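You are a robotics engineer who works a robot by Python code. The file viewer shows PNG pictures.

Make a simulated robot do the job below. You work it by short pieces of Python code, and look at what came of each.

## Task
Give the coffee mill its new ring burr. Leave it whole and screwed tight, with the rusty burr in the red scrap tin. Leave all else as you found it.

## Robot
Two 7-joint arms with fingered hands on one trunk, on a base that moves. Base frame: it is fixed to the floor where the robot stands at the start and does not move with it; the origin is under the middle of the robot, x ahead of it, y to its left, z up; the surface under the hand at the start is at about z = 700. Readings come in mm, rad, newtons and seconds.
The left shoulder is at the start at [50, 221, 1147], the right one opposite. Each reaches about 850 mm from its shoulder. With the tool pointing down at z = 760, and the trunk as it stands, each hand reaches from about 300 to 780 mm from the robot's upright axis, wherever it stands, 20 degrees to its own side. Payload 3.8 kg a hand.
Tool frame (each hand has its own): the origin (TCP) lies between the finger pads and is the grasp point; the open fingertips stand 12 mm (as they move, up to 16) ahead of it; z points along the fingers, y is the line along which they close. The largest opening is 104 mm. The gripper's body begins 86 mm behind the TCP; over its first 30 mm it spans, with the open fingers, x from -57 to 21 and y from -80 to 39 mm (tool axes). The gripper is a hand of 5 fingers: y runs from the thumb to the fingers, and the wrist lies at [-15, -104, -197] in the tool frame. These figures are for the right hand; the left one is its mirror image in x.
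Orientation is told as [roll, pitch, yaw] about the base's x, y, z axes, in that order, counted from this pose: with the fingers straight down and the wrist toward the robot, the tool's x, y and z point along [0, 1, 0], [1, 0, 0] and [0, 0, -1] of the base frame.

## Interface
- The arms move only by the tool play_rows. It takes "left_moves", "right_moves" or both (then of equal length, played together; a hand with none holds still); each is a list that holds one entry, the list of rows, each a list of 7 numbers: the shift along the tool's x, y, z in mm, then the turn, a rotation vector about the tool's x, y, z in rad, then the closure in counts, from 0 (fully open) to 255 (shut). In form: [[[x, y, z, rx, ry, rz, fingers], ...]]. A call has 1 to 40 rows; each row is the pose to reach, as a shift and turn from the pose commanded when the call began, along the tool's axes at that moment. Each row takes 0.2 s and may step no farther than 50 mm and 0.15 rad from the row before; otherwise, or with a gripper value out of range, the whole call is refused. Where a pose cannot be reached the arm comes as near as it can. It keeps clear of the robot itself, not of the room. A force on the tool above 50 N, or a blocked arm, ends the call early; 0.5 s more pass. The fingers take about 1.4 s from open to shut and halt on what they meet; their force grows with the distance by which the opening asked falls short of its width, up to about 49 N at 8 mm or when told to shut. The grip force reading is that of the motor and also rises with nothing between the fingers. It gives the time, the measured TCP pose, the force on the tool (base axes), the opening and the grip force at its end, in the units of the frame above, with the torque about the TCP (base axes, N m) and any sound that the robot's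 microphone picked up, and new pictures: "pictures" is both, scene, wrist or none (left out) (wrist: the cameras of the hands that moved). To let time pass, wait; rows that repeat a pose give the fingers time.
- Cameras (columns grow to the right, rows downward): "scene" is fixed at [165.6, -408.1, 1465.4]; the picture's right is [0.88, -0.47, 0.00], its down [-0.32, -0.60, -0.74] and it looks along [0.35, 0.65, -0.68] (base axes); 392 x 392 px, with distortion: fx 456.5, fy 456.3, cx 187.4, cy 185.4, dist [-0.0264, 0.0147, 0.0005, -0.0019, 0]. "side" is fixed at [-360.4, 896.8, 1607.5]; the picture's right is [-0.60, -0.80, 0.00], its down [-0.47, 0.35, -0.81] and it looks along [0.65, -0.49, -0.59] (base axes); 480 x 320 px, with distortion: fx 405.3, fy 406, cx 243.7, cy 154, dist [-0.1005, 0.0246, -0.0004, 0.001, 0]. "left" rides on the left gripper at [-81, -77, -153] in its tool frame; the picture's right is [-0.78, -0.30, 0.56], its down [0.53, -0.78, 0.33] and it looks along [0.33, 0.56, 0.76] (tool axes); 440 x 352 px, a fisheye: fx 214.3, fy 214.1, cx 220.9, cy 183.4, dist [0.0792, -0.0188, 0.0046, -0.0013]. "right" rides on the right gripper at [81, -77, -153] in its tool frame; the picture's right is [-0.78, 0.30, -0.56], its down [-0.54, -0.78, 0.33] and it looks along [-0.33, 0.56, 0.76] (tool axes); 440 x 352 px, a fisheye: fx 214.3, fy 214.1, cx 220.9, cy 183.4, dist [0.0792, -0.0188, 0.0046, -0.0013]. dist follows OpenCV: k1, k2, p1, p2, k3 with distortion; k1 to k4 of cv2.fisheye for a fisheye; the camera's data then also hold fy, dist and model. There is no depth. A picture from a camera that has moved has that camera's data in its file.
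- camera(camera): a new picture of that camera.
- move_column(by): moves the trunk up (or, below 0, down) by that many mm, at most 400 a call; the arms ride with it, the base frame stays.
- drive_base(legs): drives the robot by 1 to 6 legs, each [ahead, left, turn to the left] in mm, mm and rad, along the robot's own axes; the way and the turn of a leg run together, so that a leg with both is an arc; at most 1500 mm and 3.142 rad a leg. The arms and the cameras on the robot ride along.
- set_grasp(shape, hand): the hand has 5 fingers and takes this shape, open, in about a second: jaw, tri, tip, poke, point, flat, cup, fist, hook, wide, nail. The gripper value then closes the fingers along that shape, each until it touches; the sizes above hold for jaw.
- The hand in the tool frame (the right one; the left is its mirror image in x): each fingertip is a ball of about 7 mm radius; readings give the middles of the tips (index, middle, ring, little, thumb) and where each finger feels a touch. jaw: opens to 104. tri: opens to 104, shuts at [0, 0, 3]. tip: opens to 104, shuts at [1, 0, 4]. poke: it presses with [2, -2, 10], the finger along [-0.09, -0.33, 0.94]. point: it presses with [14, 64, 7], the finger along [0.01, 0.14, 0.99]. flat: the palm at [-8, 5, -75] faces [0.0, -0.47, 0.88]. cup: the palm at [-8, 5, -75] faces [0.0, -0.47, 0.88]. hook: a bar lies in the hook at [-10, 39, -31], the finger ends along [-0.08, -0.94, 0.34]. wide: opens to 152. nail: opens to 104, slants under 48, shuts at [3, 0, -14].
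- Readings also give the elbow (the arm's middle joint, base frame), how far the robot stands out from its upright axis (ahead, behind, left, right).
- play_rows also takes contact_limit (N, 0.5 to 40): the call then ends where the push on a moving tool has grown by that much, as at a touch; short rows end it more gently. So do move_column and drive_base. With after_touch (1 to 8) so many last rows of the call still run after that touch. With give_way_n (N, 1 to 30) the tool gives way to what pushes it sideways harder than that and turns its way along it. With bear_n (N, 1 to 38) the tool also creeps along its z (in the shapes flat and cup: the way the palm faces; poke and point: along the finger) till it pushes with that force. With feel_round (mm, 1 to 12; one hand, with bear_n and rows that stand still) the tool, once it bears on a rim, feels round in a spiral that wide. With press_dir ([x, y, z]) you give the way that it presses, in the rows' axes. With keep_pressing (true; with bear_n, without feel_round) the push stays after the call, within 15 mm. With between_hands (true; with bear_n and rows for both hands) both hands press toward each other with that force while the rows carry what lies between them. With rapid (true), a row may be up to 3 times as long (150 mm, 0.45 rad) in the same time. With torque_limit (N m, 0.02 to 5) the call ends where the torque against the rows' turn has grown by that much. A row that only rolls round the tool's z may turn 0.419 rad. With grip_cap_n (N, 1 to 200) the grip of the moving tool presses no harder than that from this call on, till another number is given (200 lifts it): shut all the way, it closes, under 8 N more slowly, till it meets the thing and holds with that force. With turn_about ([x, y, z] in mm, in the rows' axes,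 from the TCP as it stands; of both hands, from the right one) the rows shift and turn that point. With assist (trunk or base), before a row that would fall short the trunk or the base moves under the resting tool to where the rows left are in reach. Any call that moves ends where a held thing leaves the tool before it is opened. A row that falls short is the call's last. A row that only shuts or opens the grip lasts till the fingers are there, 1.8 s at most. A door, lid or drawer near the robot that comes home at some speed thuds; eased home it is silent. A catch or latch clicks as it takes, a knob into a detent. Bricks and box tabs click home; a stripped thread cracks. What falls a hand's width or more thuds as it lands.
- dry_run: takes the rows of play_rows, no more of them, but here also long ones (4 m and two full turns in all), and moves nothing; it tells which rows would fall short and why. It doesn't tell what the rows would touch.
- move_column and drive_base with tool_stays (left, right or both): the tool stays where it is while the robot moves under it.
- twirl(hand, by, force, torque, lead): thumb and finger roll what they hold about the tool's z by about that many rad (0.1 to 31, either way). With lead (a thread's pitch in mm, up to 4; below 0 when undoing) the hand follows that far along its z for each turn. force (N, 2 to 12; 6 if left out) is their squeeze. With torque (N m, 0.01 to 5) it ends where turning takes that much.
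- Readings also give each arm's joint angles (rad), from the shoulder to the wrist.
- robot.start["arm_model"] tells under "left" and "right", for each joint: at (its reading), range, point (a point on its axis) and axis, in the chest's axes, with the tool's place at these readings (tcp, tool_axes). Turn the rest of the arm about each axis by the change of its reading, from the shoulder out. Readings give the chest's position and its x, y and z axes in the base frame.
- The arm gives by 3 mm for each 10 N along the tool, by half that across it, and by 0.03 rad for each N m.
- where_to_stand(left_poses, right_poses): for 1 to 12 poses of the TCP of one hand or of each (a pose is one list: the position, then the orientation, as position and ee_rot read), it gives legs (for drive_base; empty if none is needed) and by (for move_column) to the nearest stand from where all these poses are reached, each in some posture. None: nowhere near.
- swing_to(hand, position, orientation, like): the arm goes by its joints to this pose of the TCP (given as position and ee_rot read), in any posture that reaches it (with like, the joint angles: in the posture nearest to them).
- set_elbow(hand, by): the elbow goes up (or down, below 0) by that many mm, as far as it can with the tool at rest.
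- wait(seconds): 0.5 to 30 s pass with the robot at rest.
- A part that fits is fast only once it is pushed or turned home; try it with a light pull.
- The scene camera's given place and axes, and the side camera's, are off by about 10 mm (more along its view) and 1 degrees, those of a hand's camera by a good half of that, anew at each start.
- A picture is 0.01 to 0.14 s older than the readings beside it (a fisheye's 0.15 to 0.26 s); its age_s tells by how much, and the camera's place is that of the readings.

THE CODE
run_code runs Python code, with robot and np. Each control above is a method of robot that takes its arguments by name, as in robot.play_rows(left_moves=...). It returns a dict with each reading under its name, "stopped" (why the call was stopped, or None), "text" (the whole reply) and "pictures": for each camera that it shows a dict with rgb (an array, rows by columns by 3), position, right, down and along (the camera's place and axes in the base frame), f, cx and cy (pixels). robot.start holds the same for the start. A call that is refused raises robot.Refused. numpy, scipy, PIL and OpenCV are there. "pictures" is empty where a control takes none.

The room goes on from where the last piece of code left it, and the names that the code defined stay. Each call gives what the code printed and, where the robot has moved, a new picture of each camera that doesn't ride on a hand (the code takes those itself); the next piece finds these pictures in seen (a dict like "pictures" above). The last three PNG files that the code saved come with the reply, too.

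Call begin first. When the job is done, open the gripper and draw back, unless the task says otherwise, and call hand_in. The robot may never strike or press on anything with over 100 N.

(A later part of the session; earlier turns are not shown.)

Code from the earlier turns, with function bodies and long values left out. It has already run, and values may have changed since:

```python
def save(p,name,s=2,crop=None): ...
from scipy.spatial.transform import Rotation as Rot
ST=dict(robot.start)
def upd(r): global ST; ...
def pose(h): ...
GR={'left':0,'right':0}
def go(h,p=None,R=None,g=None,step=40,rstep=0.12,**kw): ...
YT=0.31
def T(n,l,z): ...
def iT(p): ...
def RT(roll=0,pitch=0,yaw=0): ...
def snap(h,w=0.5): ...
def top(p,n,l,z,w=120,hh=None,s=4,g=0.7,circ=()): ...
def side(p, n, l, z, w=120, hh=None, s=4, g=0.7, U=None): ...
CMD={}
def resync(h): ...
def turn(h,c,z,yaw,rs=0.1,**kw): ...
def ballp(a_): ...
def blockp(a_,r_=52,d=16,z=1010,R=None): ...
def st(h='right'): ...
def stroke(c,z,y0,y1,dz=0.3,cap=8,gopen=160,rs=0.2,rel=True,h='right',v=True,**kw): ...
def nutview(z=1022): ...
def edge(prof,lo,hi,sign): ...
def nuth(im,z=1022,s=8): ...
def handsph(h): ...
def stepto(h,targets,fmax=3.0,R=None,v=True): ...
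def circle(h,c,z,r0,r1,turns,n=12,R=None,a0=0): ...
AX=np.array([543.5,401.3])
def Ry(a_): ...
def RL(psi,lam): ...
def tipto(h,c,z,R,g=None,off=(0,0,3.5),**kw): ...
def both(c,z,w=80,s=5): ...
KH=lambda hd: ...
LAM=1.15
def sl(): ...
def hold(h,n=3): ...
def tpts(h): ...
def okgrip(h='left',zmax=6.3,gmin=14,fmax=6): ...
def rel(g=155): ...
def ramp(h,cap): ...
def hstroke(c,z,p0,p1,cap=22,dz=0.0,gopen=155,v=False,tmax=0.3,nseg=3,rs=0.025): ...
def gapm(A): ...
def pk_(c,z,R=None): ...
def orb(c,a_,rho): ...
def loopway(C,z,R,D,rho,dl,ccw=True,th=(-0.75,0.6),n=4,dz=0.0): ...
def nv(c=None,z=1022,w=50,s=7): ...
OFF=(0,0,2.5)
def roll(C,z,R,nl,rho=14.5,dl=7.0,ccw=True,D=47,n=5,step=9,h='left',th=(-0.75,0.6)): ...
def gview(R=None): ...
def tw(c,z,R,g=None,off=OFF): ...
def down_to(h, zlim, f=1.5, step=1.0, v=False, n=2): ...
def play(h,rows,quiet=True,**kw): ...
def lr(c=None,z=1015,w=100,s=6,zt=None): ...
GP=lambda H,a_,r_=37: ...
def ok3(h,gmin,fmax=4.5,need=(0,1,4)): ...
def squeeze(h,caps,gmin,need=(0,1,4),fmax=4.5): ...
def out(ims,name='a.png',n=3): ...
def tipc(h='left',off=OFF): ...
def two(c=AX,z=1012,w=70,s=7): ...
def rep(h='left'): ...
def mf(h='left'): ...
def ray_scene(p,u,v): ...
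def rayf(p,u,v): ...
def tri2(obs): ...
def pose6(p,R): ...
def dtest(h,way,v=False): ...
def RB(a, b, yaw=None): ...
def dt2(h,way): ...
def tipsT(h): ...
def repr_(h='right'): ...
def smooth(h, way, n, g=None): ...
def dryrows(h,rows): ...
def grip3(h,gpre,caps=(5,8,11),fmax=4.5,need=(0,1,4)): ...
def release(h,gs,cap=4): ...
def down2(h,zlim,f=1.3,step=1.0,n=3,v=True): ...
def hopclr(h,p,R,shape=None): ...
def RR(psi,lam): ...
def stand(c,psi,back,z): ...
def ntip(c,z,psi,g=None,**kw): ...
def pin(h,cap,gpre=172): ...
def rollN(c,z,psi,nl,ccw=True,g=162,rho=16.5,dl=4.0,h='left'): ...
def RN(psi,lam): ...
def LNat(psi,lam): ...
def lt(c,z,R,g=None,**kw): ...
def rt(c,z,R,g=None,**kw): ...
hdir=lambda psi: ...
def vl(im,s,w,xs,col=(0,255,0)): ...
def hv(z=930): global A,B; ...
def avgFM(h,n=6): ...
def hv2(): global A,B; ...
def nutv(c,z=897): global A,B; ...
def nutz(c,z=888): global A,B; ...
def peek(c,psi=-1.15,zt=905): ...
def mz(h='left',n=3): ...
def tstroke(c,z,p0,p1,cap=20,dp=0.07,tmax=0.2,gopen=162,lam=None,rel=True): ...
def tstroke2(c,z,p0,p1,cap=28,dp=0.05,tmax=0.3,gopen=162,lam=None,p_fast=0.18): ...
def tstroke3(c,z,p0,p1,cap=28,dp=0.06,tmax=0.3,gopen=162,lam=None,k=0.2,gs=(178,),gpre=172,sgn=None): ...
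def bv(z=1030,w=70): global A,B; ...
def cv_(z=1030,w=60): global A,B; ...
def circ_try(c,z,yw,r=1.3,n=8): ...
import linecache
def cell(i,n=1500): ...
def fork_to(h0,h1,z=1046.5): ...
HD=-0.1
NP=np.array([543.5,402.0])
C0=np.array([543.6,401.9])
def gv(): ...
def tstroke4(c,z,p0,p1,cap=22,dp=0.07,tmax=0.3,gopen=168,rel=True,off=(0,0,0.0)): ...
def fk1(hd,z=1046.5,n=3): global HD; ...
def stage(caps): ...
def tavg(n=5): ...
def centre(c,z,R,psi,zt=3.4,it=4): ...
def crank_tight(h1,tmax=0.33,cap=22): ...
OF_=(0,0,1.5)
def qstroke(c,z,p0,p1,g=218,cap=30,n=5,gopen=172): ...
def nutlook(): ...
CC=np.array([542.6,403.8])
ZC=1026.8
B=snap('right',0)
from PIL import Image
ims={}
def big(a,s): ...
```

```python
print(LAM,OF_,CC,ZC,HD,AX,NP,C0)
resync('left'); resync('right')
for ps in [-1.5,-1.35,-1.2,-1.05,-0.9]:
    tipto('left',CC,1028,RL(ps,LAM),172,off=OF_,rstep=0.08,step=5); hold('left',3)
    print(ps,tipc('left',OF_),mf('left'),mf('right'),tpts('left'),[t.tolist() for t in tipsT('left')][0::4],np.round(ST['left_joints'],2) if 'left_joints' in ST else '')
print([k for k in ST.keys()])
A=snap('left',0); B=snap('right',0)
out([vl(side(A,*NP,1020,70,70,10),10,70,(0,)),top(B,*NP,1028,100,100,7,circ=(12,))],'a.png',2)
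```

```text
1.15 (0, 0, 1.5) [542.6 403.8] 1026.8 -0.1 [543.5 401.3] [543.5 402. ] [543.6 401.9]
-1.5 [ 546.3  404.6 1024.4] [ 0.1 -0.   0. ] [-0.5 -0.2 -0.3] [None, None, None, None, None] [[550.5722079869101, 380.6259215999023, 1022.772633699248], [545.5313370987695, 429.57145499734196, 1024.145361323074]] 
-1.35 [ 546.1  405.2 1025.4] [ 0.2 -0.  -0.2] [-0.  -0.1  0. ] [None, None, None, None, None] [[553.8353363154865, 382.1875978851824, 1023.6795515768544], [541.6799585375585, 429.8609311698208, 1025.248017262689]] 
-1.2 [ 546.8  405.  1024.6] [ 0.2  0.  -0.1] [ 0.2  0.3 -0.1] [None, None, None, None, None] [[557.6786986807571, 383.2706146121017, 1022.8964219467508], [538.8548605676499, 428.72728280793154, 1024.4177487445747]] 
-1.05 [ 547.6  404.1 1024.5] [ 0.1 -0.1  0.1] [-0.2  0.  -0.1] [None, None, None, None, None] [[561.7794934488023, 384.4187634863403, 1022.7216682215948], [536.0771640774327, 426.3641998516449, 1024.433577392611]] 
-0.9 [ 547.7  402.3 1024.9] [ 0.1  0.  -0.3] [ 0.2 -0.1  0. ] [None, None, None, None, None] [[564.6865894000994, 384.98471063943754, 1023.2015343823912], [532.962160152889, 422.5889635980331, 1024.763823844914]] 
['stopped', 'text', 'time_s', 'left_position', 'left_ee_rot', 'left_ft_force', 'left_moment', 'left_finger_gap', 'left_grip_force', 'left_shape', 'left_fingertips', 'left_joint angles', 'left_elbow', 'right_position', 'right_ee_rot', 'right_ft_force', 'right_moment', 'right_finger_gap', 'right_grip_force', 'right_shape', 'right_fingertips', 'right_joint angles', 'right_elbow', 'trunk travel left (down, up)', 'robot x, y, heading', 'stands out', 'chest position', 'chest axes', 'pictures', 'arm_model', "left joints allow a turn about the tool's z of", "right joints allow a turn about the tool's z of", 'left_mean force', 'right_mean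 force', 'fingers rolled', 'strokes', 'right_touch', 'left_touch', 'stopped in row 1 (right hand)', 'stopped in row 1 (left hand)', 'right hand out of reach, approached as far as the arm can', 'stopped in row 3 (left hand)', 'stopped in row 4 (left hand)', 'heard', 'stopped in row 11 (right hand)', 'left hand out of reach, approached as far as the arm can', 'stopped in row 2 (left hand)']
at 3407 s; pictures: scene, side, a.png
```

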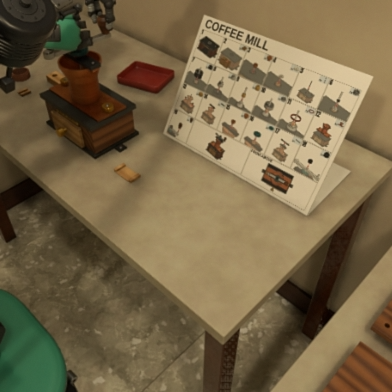

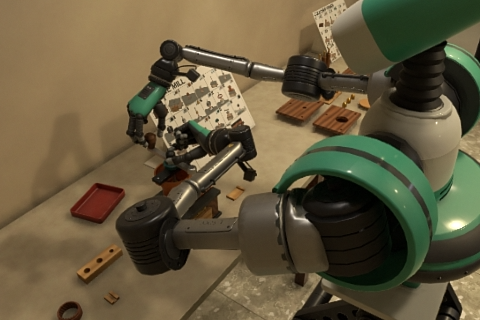

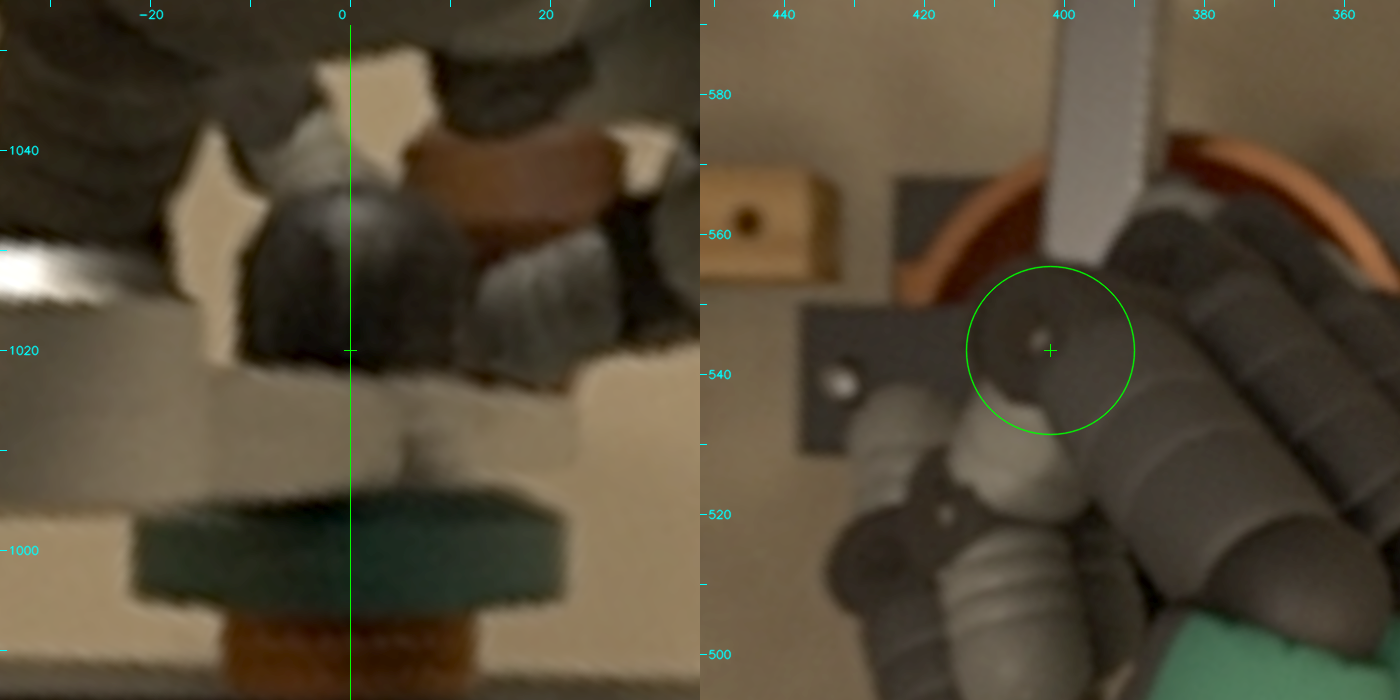

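```python
resync('left')
for ps in [-0.9,-1.05,-1.2,-1.35,-1.5]:
    r=tipto('left',CC,1028,RL(ps,LAM),172,off=OF_,rstep=0.08,step=5); hold('left',3)
    print(ps,tipc('left',OF_),mf('left'),mf('right'),tpts('left'),[t.round(1).tolist() for t in tipsT('left')][0::4],np.round(ST['left_joint angles'],2))
print(ST['text'])
print([j['range'] for j in robot.start['arm_model']['left']['joints']] if 'joints' in robot.start['arm_model']['left'] else robot.start['arm_model']['left'])
```

```text
-0.9 [ 541.7  405.3 1027.3] [ 0.  -0.3 -0.1] [-0.1 -0.2 -0. ] [[-0.3, 18.0, 2.5], None, None, None, None] [[558.6, 387.8, 1025.8], [527.2, 425.7, 1027.0]] [ 1.2  0.4 -1.6  1.9 -0.1 -1.4  0.3]
-1.05 [ 540.9  405.9 1028.1] [-0.1  0.1 -0. ] [-0.1 -0.   0.1] [None, None, None, None, None] [[555.0, 386.1, 1026.6], [529.6, 428.2, 1027.7]] [ 1.2  0.5 -1.6  1.9 -0.1 -1.3  0.2]
-1.2 [ 540.9  405.  1027.3] [ 0.2 -0.3 -0.1] [-0.1  0.1 -0. ] [None, None, None, None, None] [[551.7, 383.2, 1025.9], [533.2, 428.8, 1026.9]] [ 1.3  0.6 -1.6  2.  -0.1 -1.1  0.2]
-1.35 [ 541.   406.2 1028. ] [0.1 0.  0.3] [ 0.1 -0.1  0.3] [None, None, None, None, None] [[548.5, 383.1, 1026.6], [536.8, 430.9, 1027.6]] [ 1.3  0.7 -1.6  2.  -0.  -0.9  0.2]
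-1.5 [ 541.7  405.4 1027.6] [ 0.1  0.2 -0.1] [ 0.   0.2 -0.1] [None, None, None, None, None] [[545.5, 381.4, 1026.1], [541.3, 430.4, 1027.2]] [ 1.3  0.8 -1.7  2.  -0.  -0.7  0.1]
time_s: 3414.2
left_position: [390.9, 550.8, 1028.2]
left_ee_rot: [1.151, 0.0, -1.197]
left_ft_force: [0.9, 0.2, -0.1]
left_mean force: [0.07, 0.24, -0.05]
left_moment: [0.01, 0.01, 0.03]
left_finger_gap: 32.4
left_grip_force: 0.0
left_shape: tip
left_fingertips: [[-0.4, 24.2, 4.2], [9.5, -3.5, -46.7], [25.1, -7.3, -55.4], [36.4, -8.1, -62.2], [0.2, -25.0, 2.8]]
left_joint angles: [1.321, 0.773, -1.672, 2.019, -0.017, -0.658, 0.126]
left_elbow: [-14.5, 836.0, 1191.7]
right_position: [467.3, 565.6, 1046.0]
right_ee_rot: [0.002, 0.001, 1.709]
right_ft_force: [-0.3, 0.8, -0.6]
right_mean force: [-0.04, 0.22, -0.15]
right_moment: [0.0, -0.02, -0.03]
right_finger_gap: 36.1
right_grip_force: 0.0
right_shape: tri
right_fingertips: [[8.4, 25.2, 4.8], [-8.7, 26.0, 4.5], [-25.6, -7.4, -55.9], [-35.9, -8.3, -61.4], [0.1, -25.7, 2.7]]
right_joint angles: [1.358, 0.094, -0.899, 0.695, 1.428, -1.372, -0.953]
right_elbow: [245.6, 256.0, 1201.3]
left joints allow a turn about the tool's z of: [4.014, -2.967]
trunk travel left (down, up): [-332.0, 124.0]
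robot x, y, heading: [-118.7, 377.4, 0.313]
stands out: [682.0, 350.0, 467.0, 362.0]
chest position: [-136.3, 371.7, 1260.4]
chest axes: [[0.9515, 0.3046, -0.0429], [-0.3049, 0.9524, 0.0], [0.0409, 0.0131, 0.9991]]
{'at': [0.61034, 0.54175, -0.13177, 2.20365, 0.52849, -1.88042, 0.4283], 'range': [[-1.15192, 2.96706], [-0.40143, 2.56563], [-2.56563, 2.56563], [0.03491, 2.51327], [-2.86234, 2.86234], [-2.00713, 2.00713], [-3.00197, 3.00197]], 'point': [[39.7, 152.0, 0.2], [39.7, 221.1, 0.2], [82.7, 266.2, -61.3], [208.3, 368.3, -189.6], [276.5, 337.1, -110.4], [364.7, 248.9, 74.5], [403.7, 248.9, 35.7]], 'axis': [[0.0, -1.0, 0.0], [0.8193, 0.0, 0.5734], [-0.4913, -0.5157, 0.7019], [0.1856, -0.8494, -0.4941], [-0.3957, 0.3957, -0.8288], [-0.2932, -0.9096, -0.2943], [-0.7084, 0.0, 0.7058]], 'slides': [False, False, False, False, False, False, False], 'tcp': [495.9, 233.9, -106.1], 'tool_axes': [[0.0, 1.0, 0.0001], [0.99, 0.0, 0.141], [0.141, 0.0, -0.99]]}
at 3414 s; pictures: scene, side
```

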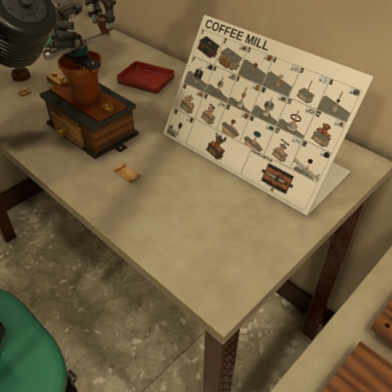

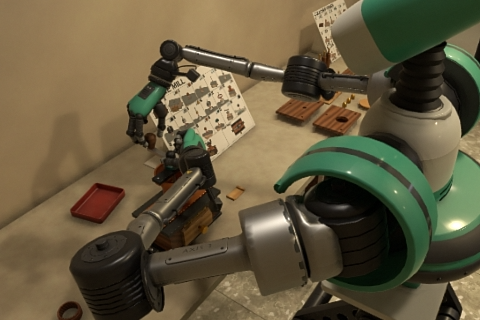

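```python
tipto('left',CC+np.array([1.0,-1.5]),1028,RL(-1.15,LAM),168,off=OF_,rstep=0.08,step=5); hold('left',2)
B0=snap('right',0)
play('right',[[0,0,0,0,0,0,255]],grip_cap_n=4); hold('right',3); repr_('right')
print([t.round(1).tolist() for t in tipsT('right')])
A=snap('left',0); B=snap('right',0)
k=KH(HD)
out([vl(side(A,*NP,1020,70,70,10),10,70,(0,)),side(B,*k,1040,100,100,7)],'a.png',2)
```

```text
3418.4 tcp [ 617.5  396.1 1046. ] d [ 0.1 -0.  -0.2] mF [-0.6  0.1  0. ] M [-0.03, 0.0, 0.04] gap 26.0 gf 3.7 tips [[9.3, 17.3, 4.4], [-8.4, 19.5, 3.9], [0.2, -22.4, 2.3]] 
     touch [(0, [4.7, 13.4, 4.3]), (1, [-7.5, 14.7, 3.6]), (4, [-0.8, -15.9, 2.3])] 
[[611.3, 414.7, 1041.6], [629.1, 413.9, 1042.1], [641.2, 386.3, 1108.0], [652.3, 383.5, 1112.5], [613.4, 374.1, 1043.7]]
at 3418 s; pictures: scene, side, a.png
```

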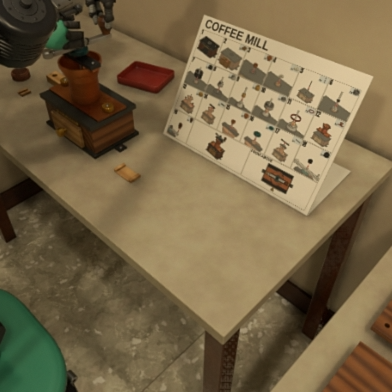

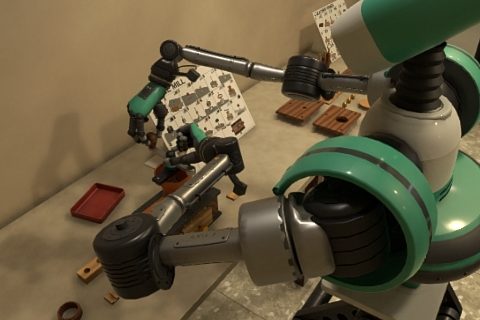

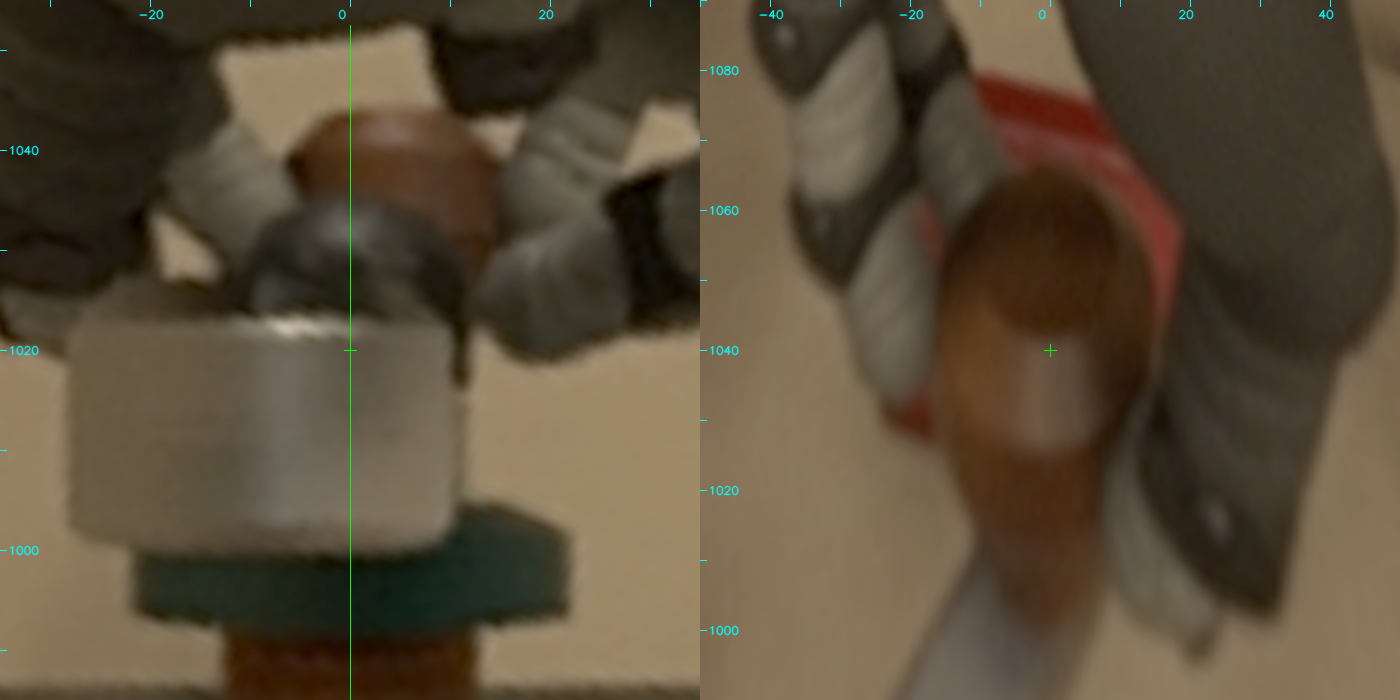

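```python
play('right',[[0,0,0,0,0,0,168]]); 
kk=KH(HD)+np.array([1.0,0.5])
p,R=pose('right'); print(iT(p),kk)
go('right',T(kk[0],kk[1],1046.5),RT(0,0,HD+1.5),step=2); hold('right',2)
print(grip3('right',185,caps=(4,6,9),fmax=4))
hold('right',5); repr_('right')
A=snap('left',0)
out([vl(side(A,*NP,1020,70,70,10),10,70,(0,))],'a.png',2)
```

```text
[ 617.6  396.1 1046. ] [620.6 394.2]
3426.2 tcp [ 621.2  392.5 1046.8] d [ 0.6 -1.7  0.3] mF [ 0.   0.3 -0.2] M [0.01, 0.0, -0.03] gap 26.4 gf 6.2 tips [[9.7, 20.6, 4.5], [-9.2, 20.3, 3.2], [0.1, -20.3, 3.1]] 
     touch [(0, [8.6, 15.5, 4.1]), (1, [-5.5, 15.1, 2.6]), (4, [-0.9, -15.0, 2.7])] 
True
3427.3 tcp [ 621.2  392.5 1046.8] d [ 0.6 -1.7  0.3] mF [-0.3  0.3 -0.1] M [0.0, 0.03, -0.06] gap 26.4 gf 6.1 tips [[9.7, 20.6, 4.5], [-9.2, 20.3, 3.2], [0.1, -20.3, 3.1]] 
     touch [(0, [7.9, 15.7, 3.4]), (1, [-6.5, 13.9, 2.9]), (4, [0.0, -15.2, 3.5])]
at 3427 s; pictures: scene, side, a.png
```

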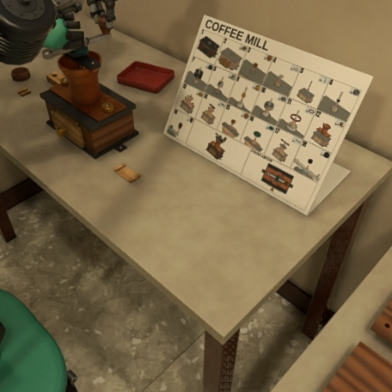

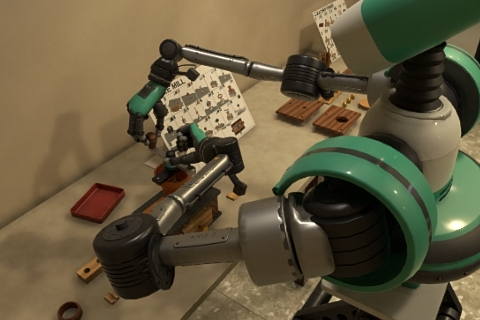

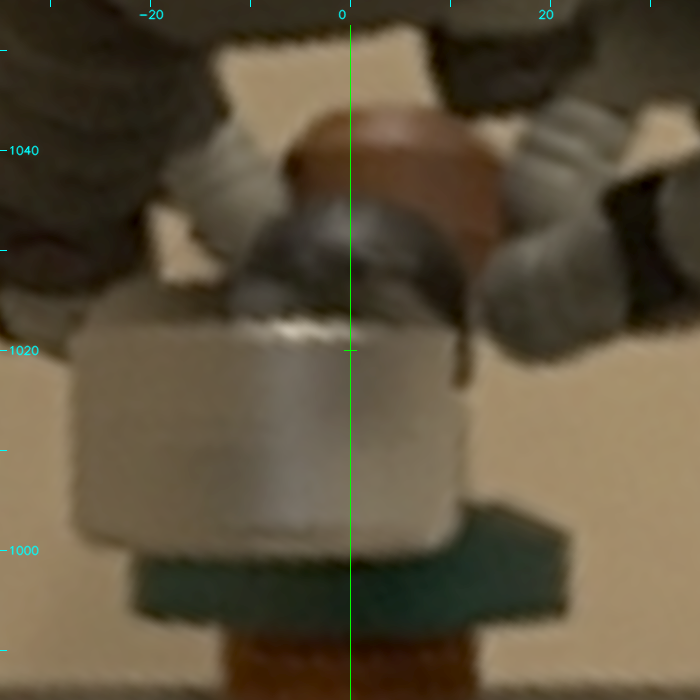

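```python
c=np.array([545.5,400.8]); z=1027.5
tipto('left',c,z,RL(-1.1,LAM),170,off=OF_,rstep=0.08,step=3); hold('left',3); print(tipc('left',OF_),tpts('left'),mf('left'),mf('right'))
play('left',[[0,0,0,0,0,0,255]],grip_cap_n=5); hold('left',2); a=tavg()
print(a, mf('left'),mf('right'),ST['left_fingertips'][0],ST['left_fingertips'][4],[t.round(1).tolist() for t in tipsT('left')][0::4],ST['left_grip_force'],tipc('left',OF_))
A=snap('left',0); B=snap('right',0)
out([vl(side(A,*NP,1020,70,70,10),10,70,(0,)),top(B,*NP,1028,100,100,7,circ=(12,))],'a.png',2)
```

```text
[ 544.1  402.8 1028.6] [None, None, None, None, None] [-0.1  0.1  0.4] [0.  0.3 0.3]
[[  0.1  12.6   5.2]
 [ -1.1 -11.8   2.1]] [ 0.6 -0.9 -0. ] [-1.3  1.  -0.2] [-0.4, 17.1, 4.1] [-0.5, -17.6, 2.9] [[553.6, 388.1, 1027.2], [537.0, 418.6, 1027.5]] 5.2 [ 544.   402.4 1028.6]
at 3432 s; pictures: scene, side, a.png
```

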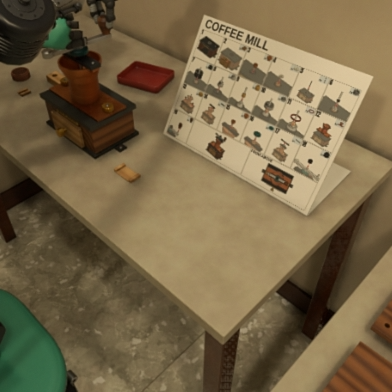

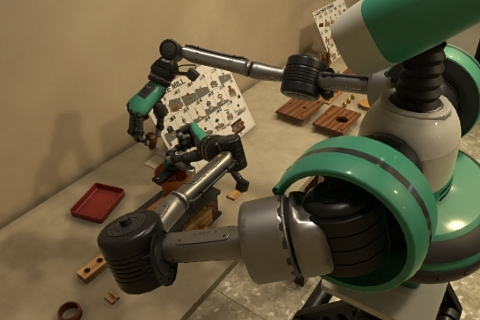

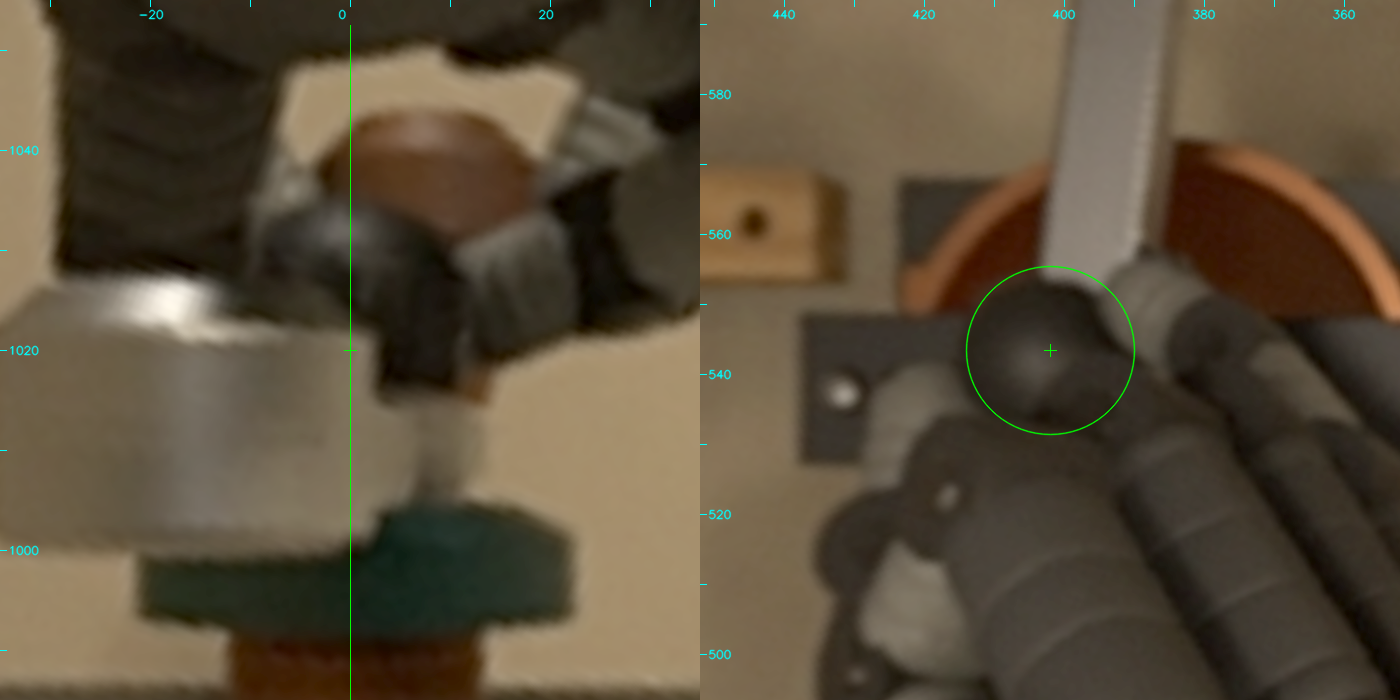

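```python
def q2(c,z,p0,p1,g=218,cap=24,dp=0.06,gopen=172,tl=0.3):
    h='left'
    tipto(h,c,z,RL(p0,LAM),gopen,off=OF_,rstep=0.1,step=4); hold(h,2)
    play(h,[[0,0,0,0,0,0,255]],grip_cap_n=5); hold(h,1); a=tavg(3)
    print('pre',None if a is None else a.round(1).tolist(),[t.round(1).tolist() for t in tipsT(h)][0::4],mf(h),'M',ST['left_moment'])
    if a is None or abs(a[:,2].mean()-3.3)>0.9:
        play(h,[[0,0,0,0,0,0,gopen]]); print('off centre'); return None
    n=int(round(abs(p1-p0)/dp))
    w=[tw(c,z,RL(p0,LAM),g,OF_)]*2+[tw(c,z,RL(p0+(p1-p0)*k/n,LAM),g,OF_) for k in range(1,n+1)]
    p_,R_=CMD[h]; rows=[list(map(float,R_.T@(p-p_)))+list(map(float,Rot.from_matrix(R_.T@R).as_rotvec()))+[gg] for p,R,gg in w]
    r=play(h,rows,grip_cap_n=cap,torque_limit=tl); t=tpts(h); RF=iT(ST['right_ft_force']); ft=-(RF[0]*-np.sin(HD)+RF[1]*np.cos(HD))
    res=dict(Mz=ST['left_moment'][2],fork=round(ft*0.0765,3),F=iT(ST['left_ft_force']).round(1).tolist(),RF=RF.round(1).tolist(),gf=ST['left_grip_force'],I=t[0],T=t[4],tip=tipc().round(1).tolist(),yaw=ST['left_ee_rot'][2]-YT,stop=r.get('stopped'))
    play(h,[[0,0,0,0,0,0,gopen]]); hold(h,2); print(res)
    if r.get('stopped'): resync(h)
    return res
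play('left',[[0,0,0,0,0,0,175]])
c=np.array([545.8,400.9]); z=1025.8
res=q2(c,z,-1.05,-1.5)
repr_('right')
A=snap('left',0)
out([vl(side(A,*NP,1020,70,70,10),10,70,(0,))],'a.png',2)
```

```text
pre [[-0.9, 9.7, 3.7], [0.1, -13.9, 2.8]] [[549.0, 392.0, 1025.8], [535.7, 415.3, 1026.5]] [-2.5 -1.8  1.6] M [-0.01, 0.0, -0.01]
{'Mz': -0.02, 'fork': np.float64(0.046), 'F': [-6.4, -2.8, 1.6], 'RF': [-0.1, -0.6, 0.6], 'gf': 2.4, 'I': [-0.9, 9.5, 5.8], 'T': [0.5, -12.2, 4.3], 'tip': [540.8, 401.9, 1026.5], 'yaw': -1.5050000000000001, 'stop': None}
3443.0 tcp [ 621.   392.7 1046.5] d [ 0.4 -1.5  0. ] mF [-4.3 -0.2 -0.1] M [0.0, 0.01, 0.05] gap 18.9 gf 8.8 tips [[9.6, 14.1, 4.2], [-8.2, 18.1, 3.8], [1.0, -15.9, 1.4]] 
     touch [(0, [7.7, 12.4, 3.7]), (1, [-6.3, 15.9, 7.7]), (4, [1.0, -14.5, 1.9])]
at 3443 s; pictures: scene, side, a.png
```

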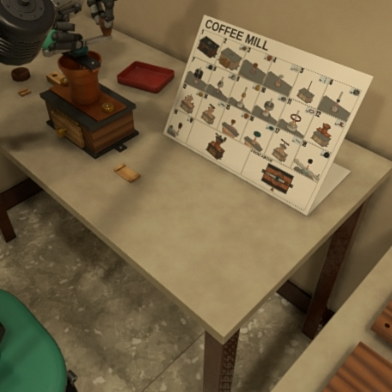

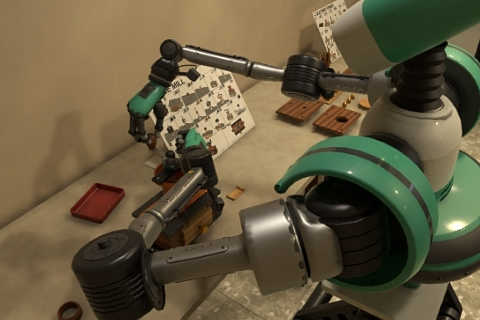

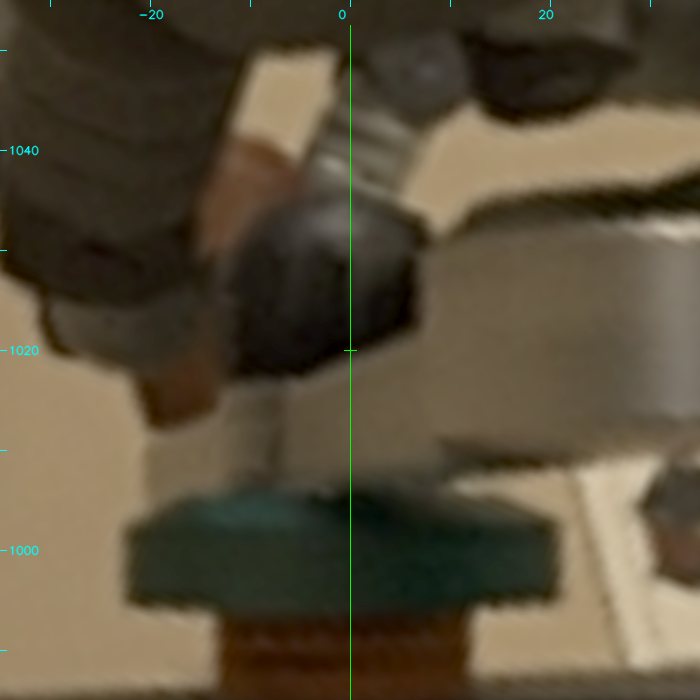

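```python
A0=snap('left',0)
play('right',[[0,0,0,0,0,0,200]],grip_cap_n=4); play('right',[[0,0,0,0,0,0,165]]); hold('right',3); repr_('right'); rep('left')
A=snap('left',0); B=snap('right',0)
out([vl(side(A0,*NP,1020,120,100,6),6,120,(0,)),vl(side(A,*NP,1020,120,100,6),6,120,(0,))],'a.png',2)
save(B,'b.png',2.5)
```

```text
3446.1 tcp [ 620.8  392.8 1046.2] d [ 0.2 -1.3 -0.3] mF [-0.1 -0.2 -0.1] M [0.01, 0.02, 0.01] gap 37.2 gf 0.0 tips [[8.8, 24.7, 3.9], [-7.3, 26.0, 4.0], [-0.1, -27.1, 2.7]] 
     touch [] 
3446.1 tip [ 542.1  400.9 1025.1] d [-4.7 -0.1 -0.3] F [-0.2 -0.4  0.6] M [0. 0. 0.] gap 34.1 gf 0.2 I [-0.8, 23.4, 4.0] T [-0.1, -24.8, 2.4] touch []
at 3446 s; pictures: scene, side, a.png, b.png
```

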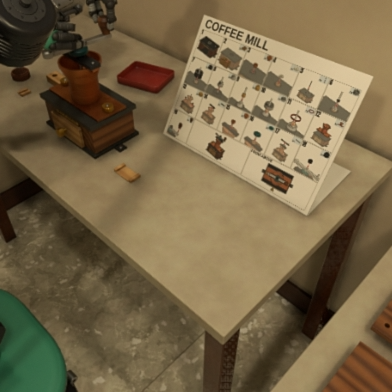

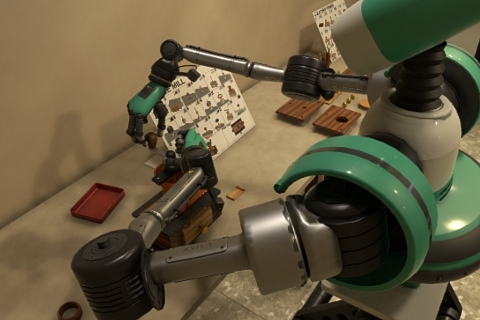

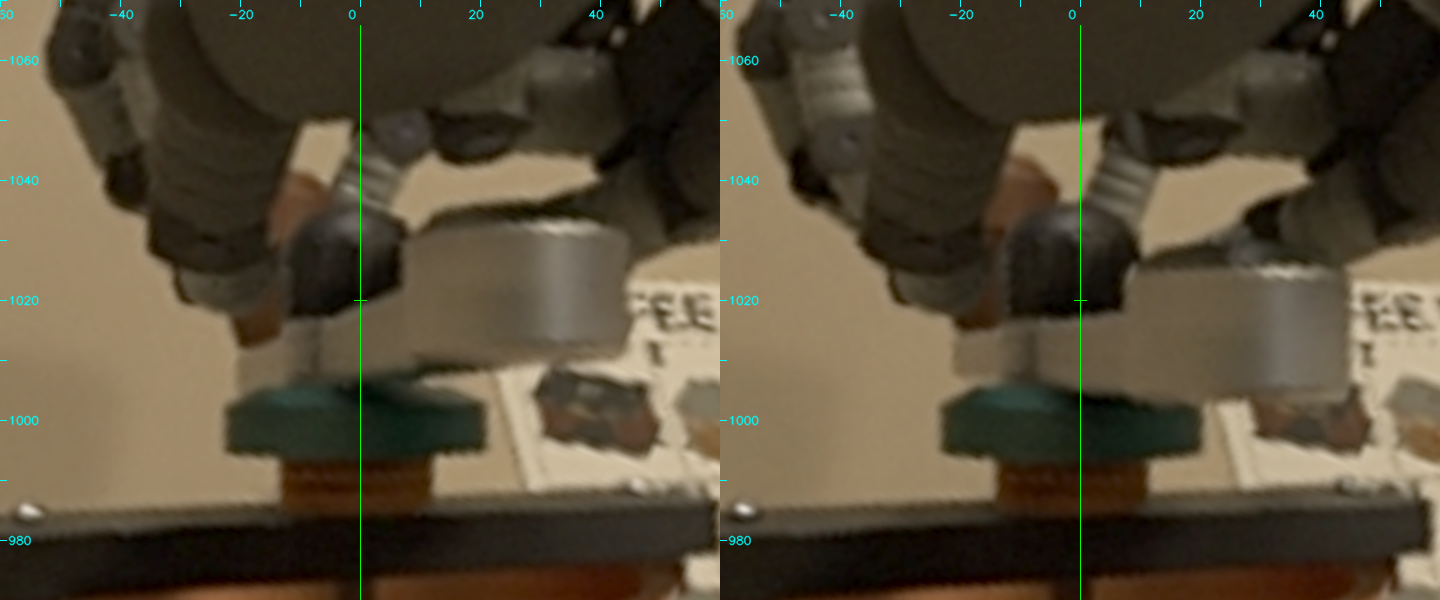

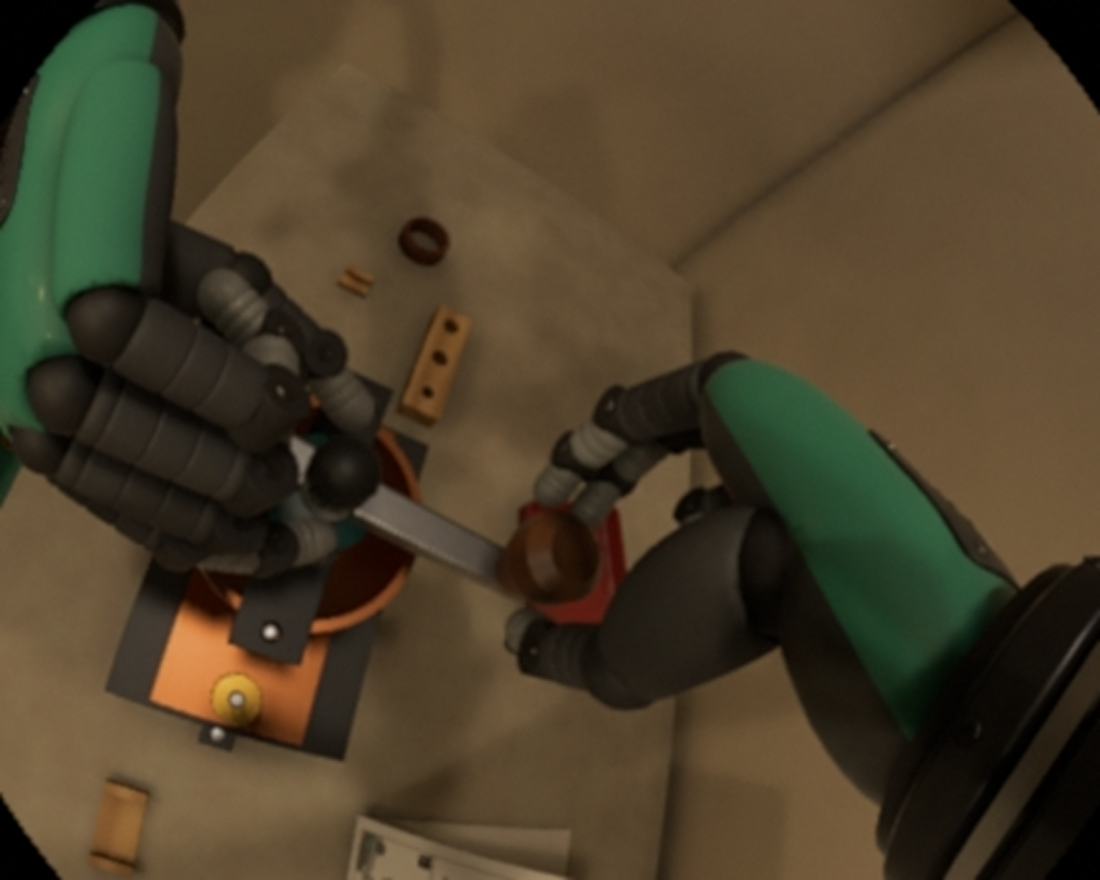

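```python
resync('left'); resync('right')
def place(c,z,psi,g=170,tol=0.5,it=3):
    # closed loop on the measured pose: the point OFF (between the ball middles) goes to (c,z)
    R=RL(psi,LAM); tgt=T(c[0],c[1],z); cm=tgt.copy()
    for k in range(it):
        go('left',cm-R@np.array(OFF),R,g,step=4,rstep=0.08); hold('left',2)
        p,Rm=pose('left'); e=tgt-(p+Rm@np.array(OFF))
        if np.linalg.norm(e)<tol+0.3: break
        cm=cm+e*0.8
    return iT(cm)
def st():
    t=tpts('left'); f=ST['left_fingertips']; tt=tipsT('left')
    print(ST['time_s'],'I',t[0],'T',t[4],'balls',round(f[0][1]-f[4][1],1),f[0][2],f[4][2],'mid',((tt[0]+tt[4])/2).round(1),'F',iT(ST['left_ft_force']).round(1),'Mz',ST['left_moment'][2],'gf',ST['left_grip_force'],'RF',iT(ST['right_ft_force']).round(1))
    return t,f[0][1]-f[4][1]
print(OFF)
cm=place((545,402.5),1026,-1.1); print(cm,tipc()); st()
play('left',[[0,0,0,0,0,0,200]],grip_cap_n=5); st()
for g in (205,207,209,209,209):
    play('left',[[0,0,0,0,0,0,g]],grip_cap_n=6); hold('left',1); st()
A=snap('left',0); B=snap('right',0)
out([vl(side(A,*NP,1020,70,70,10),10,70,(0,)),top(B,*NP,1028,100,100,7,circ=(12,))],'a.png',2)
```

```text
(0, 0, 2.5)
[ 541.1  400.  1026.7] [ 544.5  402.3 1025. ]
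3450.4 I None T None balls 48.2 4.0 2.4 mid [ 544.6  403.1 1024.3] F [ 0.2  0.4 -0.7] Mz 0.02 gf 0.0 RF [ 0.7 -0.8  0.1]
3451.7 I [-0.9, 13.7, 3.4] T [0.6, -11.5, 3.0] balls 36.5 3.8 3.0 mid [ 545.3  402.5 1024.7] F [-0.3 -1.  -0.5] Mz 0.0 gf 4.7 RF [ 0.6 -0.1 -0.4]
3453.1 I [-0.7, 12.6, 2.8] T [-0.3, -10.9, 2.6] balls 35.2 3.8 3.0 mid [ 545.5  402.  1024.5] F [-0.3  0.5  0.6] Mz 0.0 gf 5.5 RF [-0.1 -0.3  0.3]
3453.9 I [0.1, 12.3, 3.0] T [0.0, -11.1, 3.2] balls 35.2 3.8 3.0 mid [ 545.5  402.  1024.5] F [0.2 0.4 0.4] Mz 0.04 gf 5.8 RF [ 0.6 -0.4  0.2]
3454.6 I [-0.1, 12.7, 3.1] T [-0.1, -11.3, 2.8] balls 35.2 3.8 3.0 mid [ 545.5  402.  1024.5] F [0.1 0.3 0. ] Mz 0.06 gf 5.4 RF [0.  0.1 0.1]
3455.2 I [0.0, 13.1, 3.2] T [0.7, -11.0, 2.9] balls 35.2 3.8 3.0 mid [ 545.5  402.  1024.5] F [-0.7  0.4 -0.5] Mz 0.06 gf 5.8 RF [-0.1 -0.2  0. ]
3455.8 I [0.5, 12.6, 3.6] T [0.2, -11.6, 3.4] balls 35.2 3.8 3.0 mid [ 545.5  402.  1024.5] F [-0.1  0.   1.4] Mz 0.0 gf 6.5 RF [ 0.6 -0.5  0.1]
at 3456 s; pictures: scene, side, a.png
```

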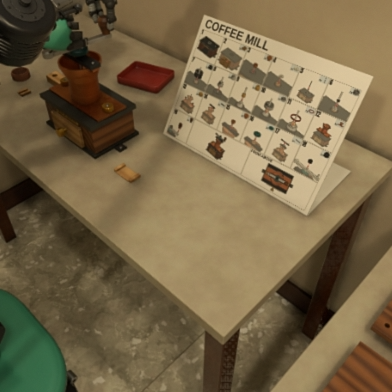

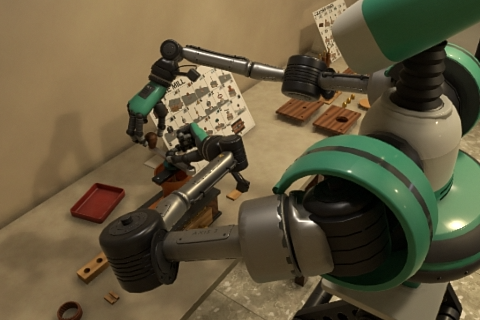

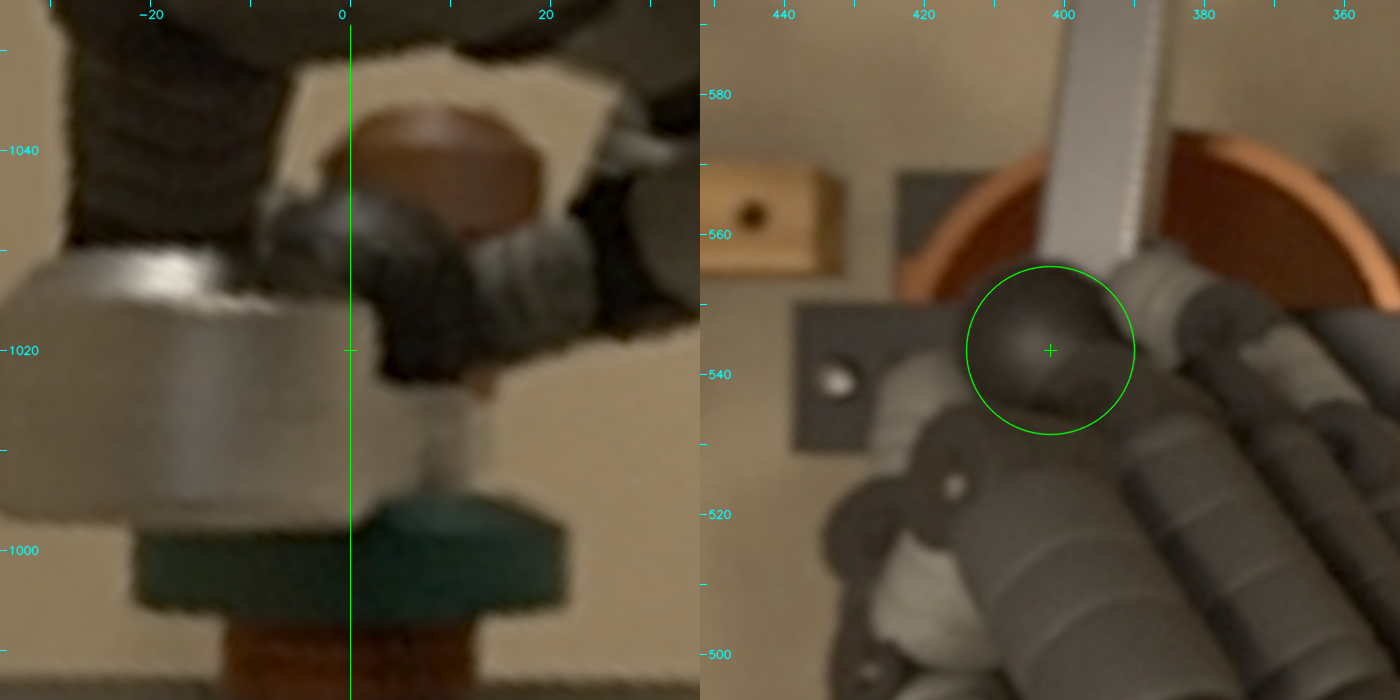

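```python
resync('left')
def both(lrows,rrows,**kw):
    r=upd(robot.play_rows(left_moves=[lrows],right_moves=[rrows],pictures='none',**kw))
    for h,rows in (('left',lrows),('right',rrows)):
        GR[h]=rows[-1][6]
        if r.get('stopped'): resync(h)
        else:
            p,R=CMD[h]; CMD[h]=(p+R@np.array(rows[-1][:3]),R@Rot.from_rotvec(rows[-1][3:6]).as_matrix())
    return r
def rel(h,p,R,g):
    p_,R_=CMD[h]; return list(map(float,R_.T@(p-p_)))+list(map(float,Rot.from_matrix(R_.T@R).as_rotvec()))+[g]
AXF=np.array([544.5,402.0])
KF=lambda hd: AXF+76.5*np.array([np.cos(hd),np.sin(hd)])
def sweep(h1,g=207,cap=28,n=3,glow=200):
    global HD
    hs=np.linspace(HD,h1,n+1)[1:]
    rr=[[0,0,0,0,0,0,165]]+[rel('right',T(*KF(hd),1046.5),RT(0,0,hd+1.5),165) for hd in hs]
    r=both([[0,0,0,0,0,0,g]]*len(rr),rr,grip_cap_n=cap); HD=h1
    RF=iT(ST['right_ft_force']); ft=-(RF[0]*-np.sin(HD)+RF[1]*np.cos(HD))
    print('hd',round(HD,2),'fork Nm',round(ft*0.0765,3),r.get('stopped') or '',end=' '); s=st()
    return s,ST['left_moment'][2],ft*0.0765
s,m,f=sweep(0.1)
hold('left',1); st()
play('left',[[0,0,0,0,0,0,200]],grip_cap_n=6); hold('left',1); st()
A=snap('left',0); B=snap('right',0)
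out([vl(side(A,*NP,1020,70,70,10),10,70,(0,)),top(B,*NP,1028,100,100,7,circ=(12,))],'a.png',2)
```

```text
hd 0.1 fork Nm 0.018  3457.1 I [-1.5, 12.5, 3.3] T [-1.0, -11.2, 3.1] balls 29.2 2.7 2.1 mid [ 544.4  401.3 1024.8] F [0.3 0.3 0. ] Mz 0.01 gf 3.8 RF [-0.2 -0.3  0.5]
3457.8 I [-0.1, 13.3, 2.9] T [-1.3, -10.6, 3.1] balls 30.1 2.7 2.1 mid [ 544.8  401.2 1025.2] F [-0.8 -0.4  0. ] Mz 0.02 gf 2.0 RF [0.1 0.2 0.6]
3458.7 I None T None balls 32.8 4.2 2.8 mid [ 545.5  401.8 1024.1] F [-0.4  0.3 -0.2] Mz -0.04 gf 0.1 RF [ 0.2 -0.4 -0.7]
at 3459 s; pictures: scene, side, a.png
```

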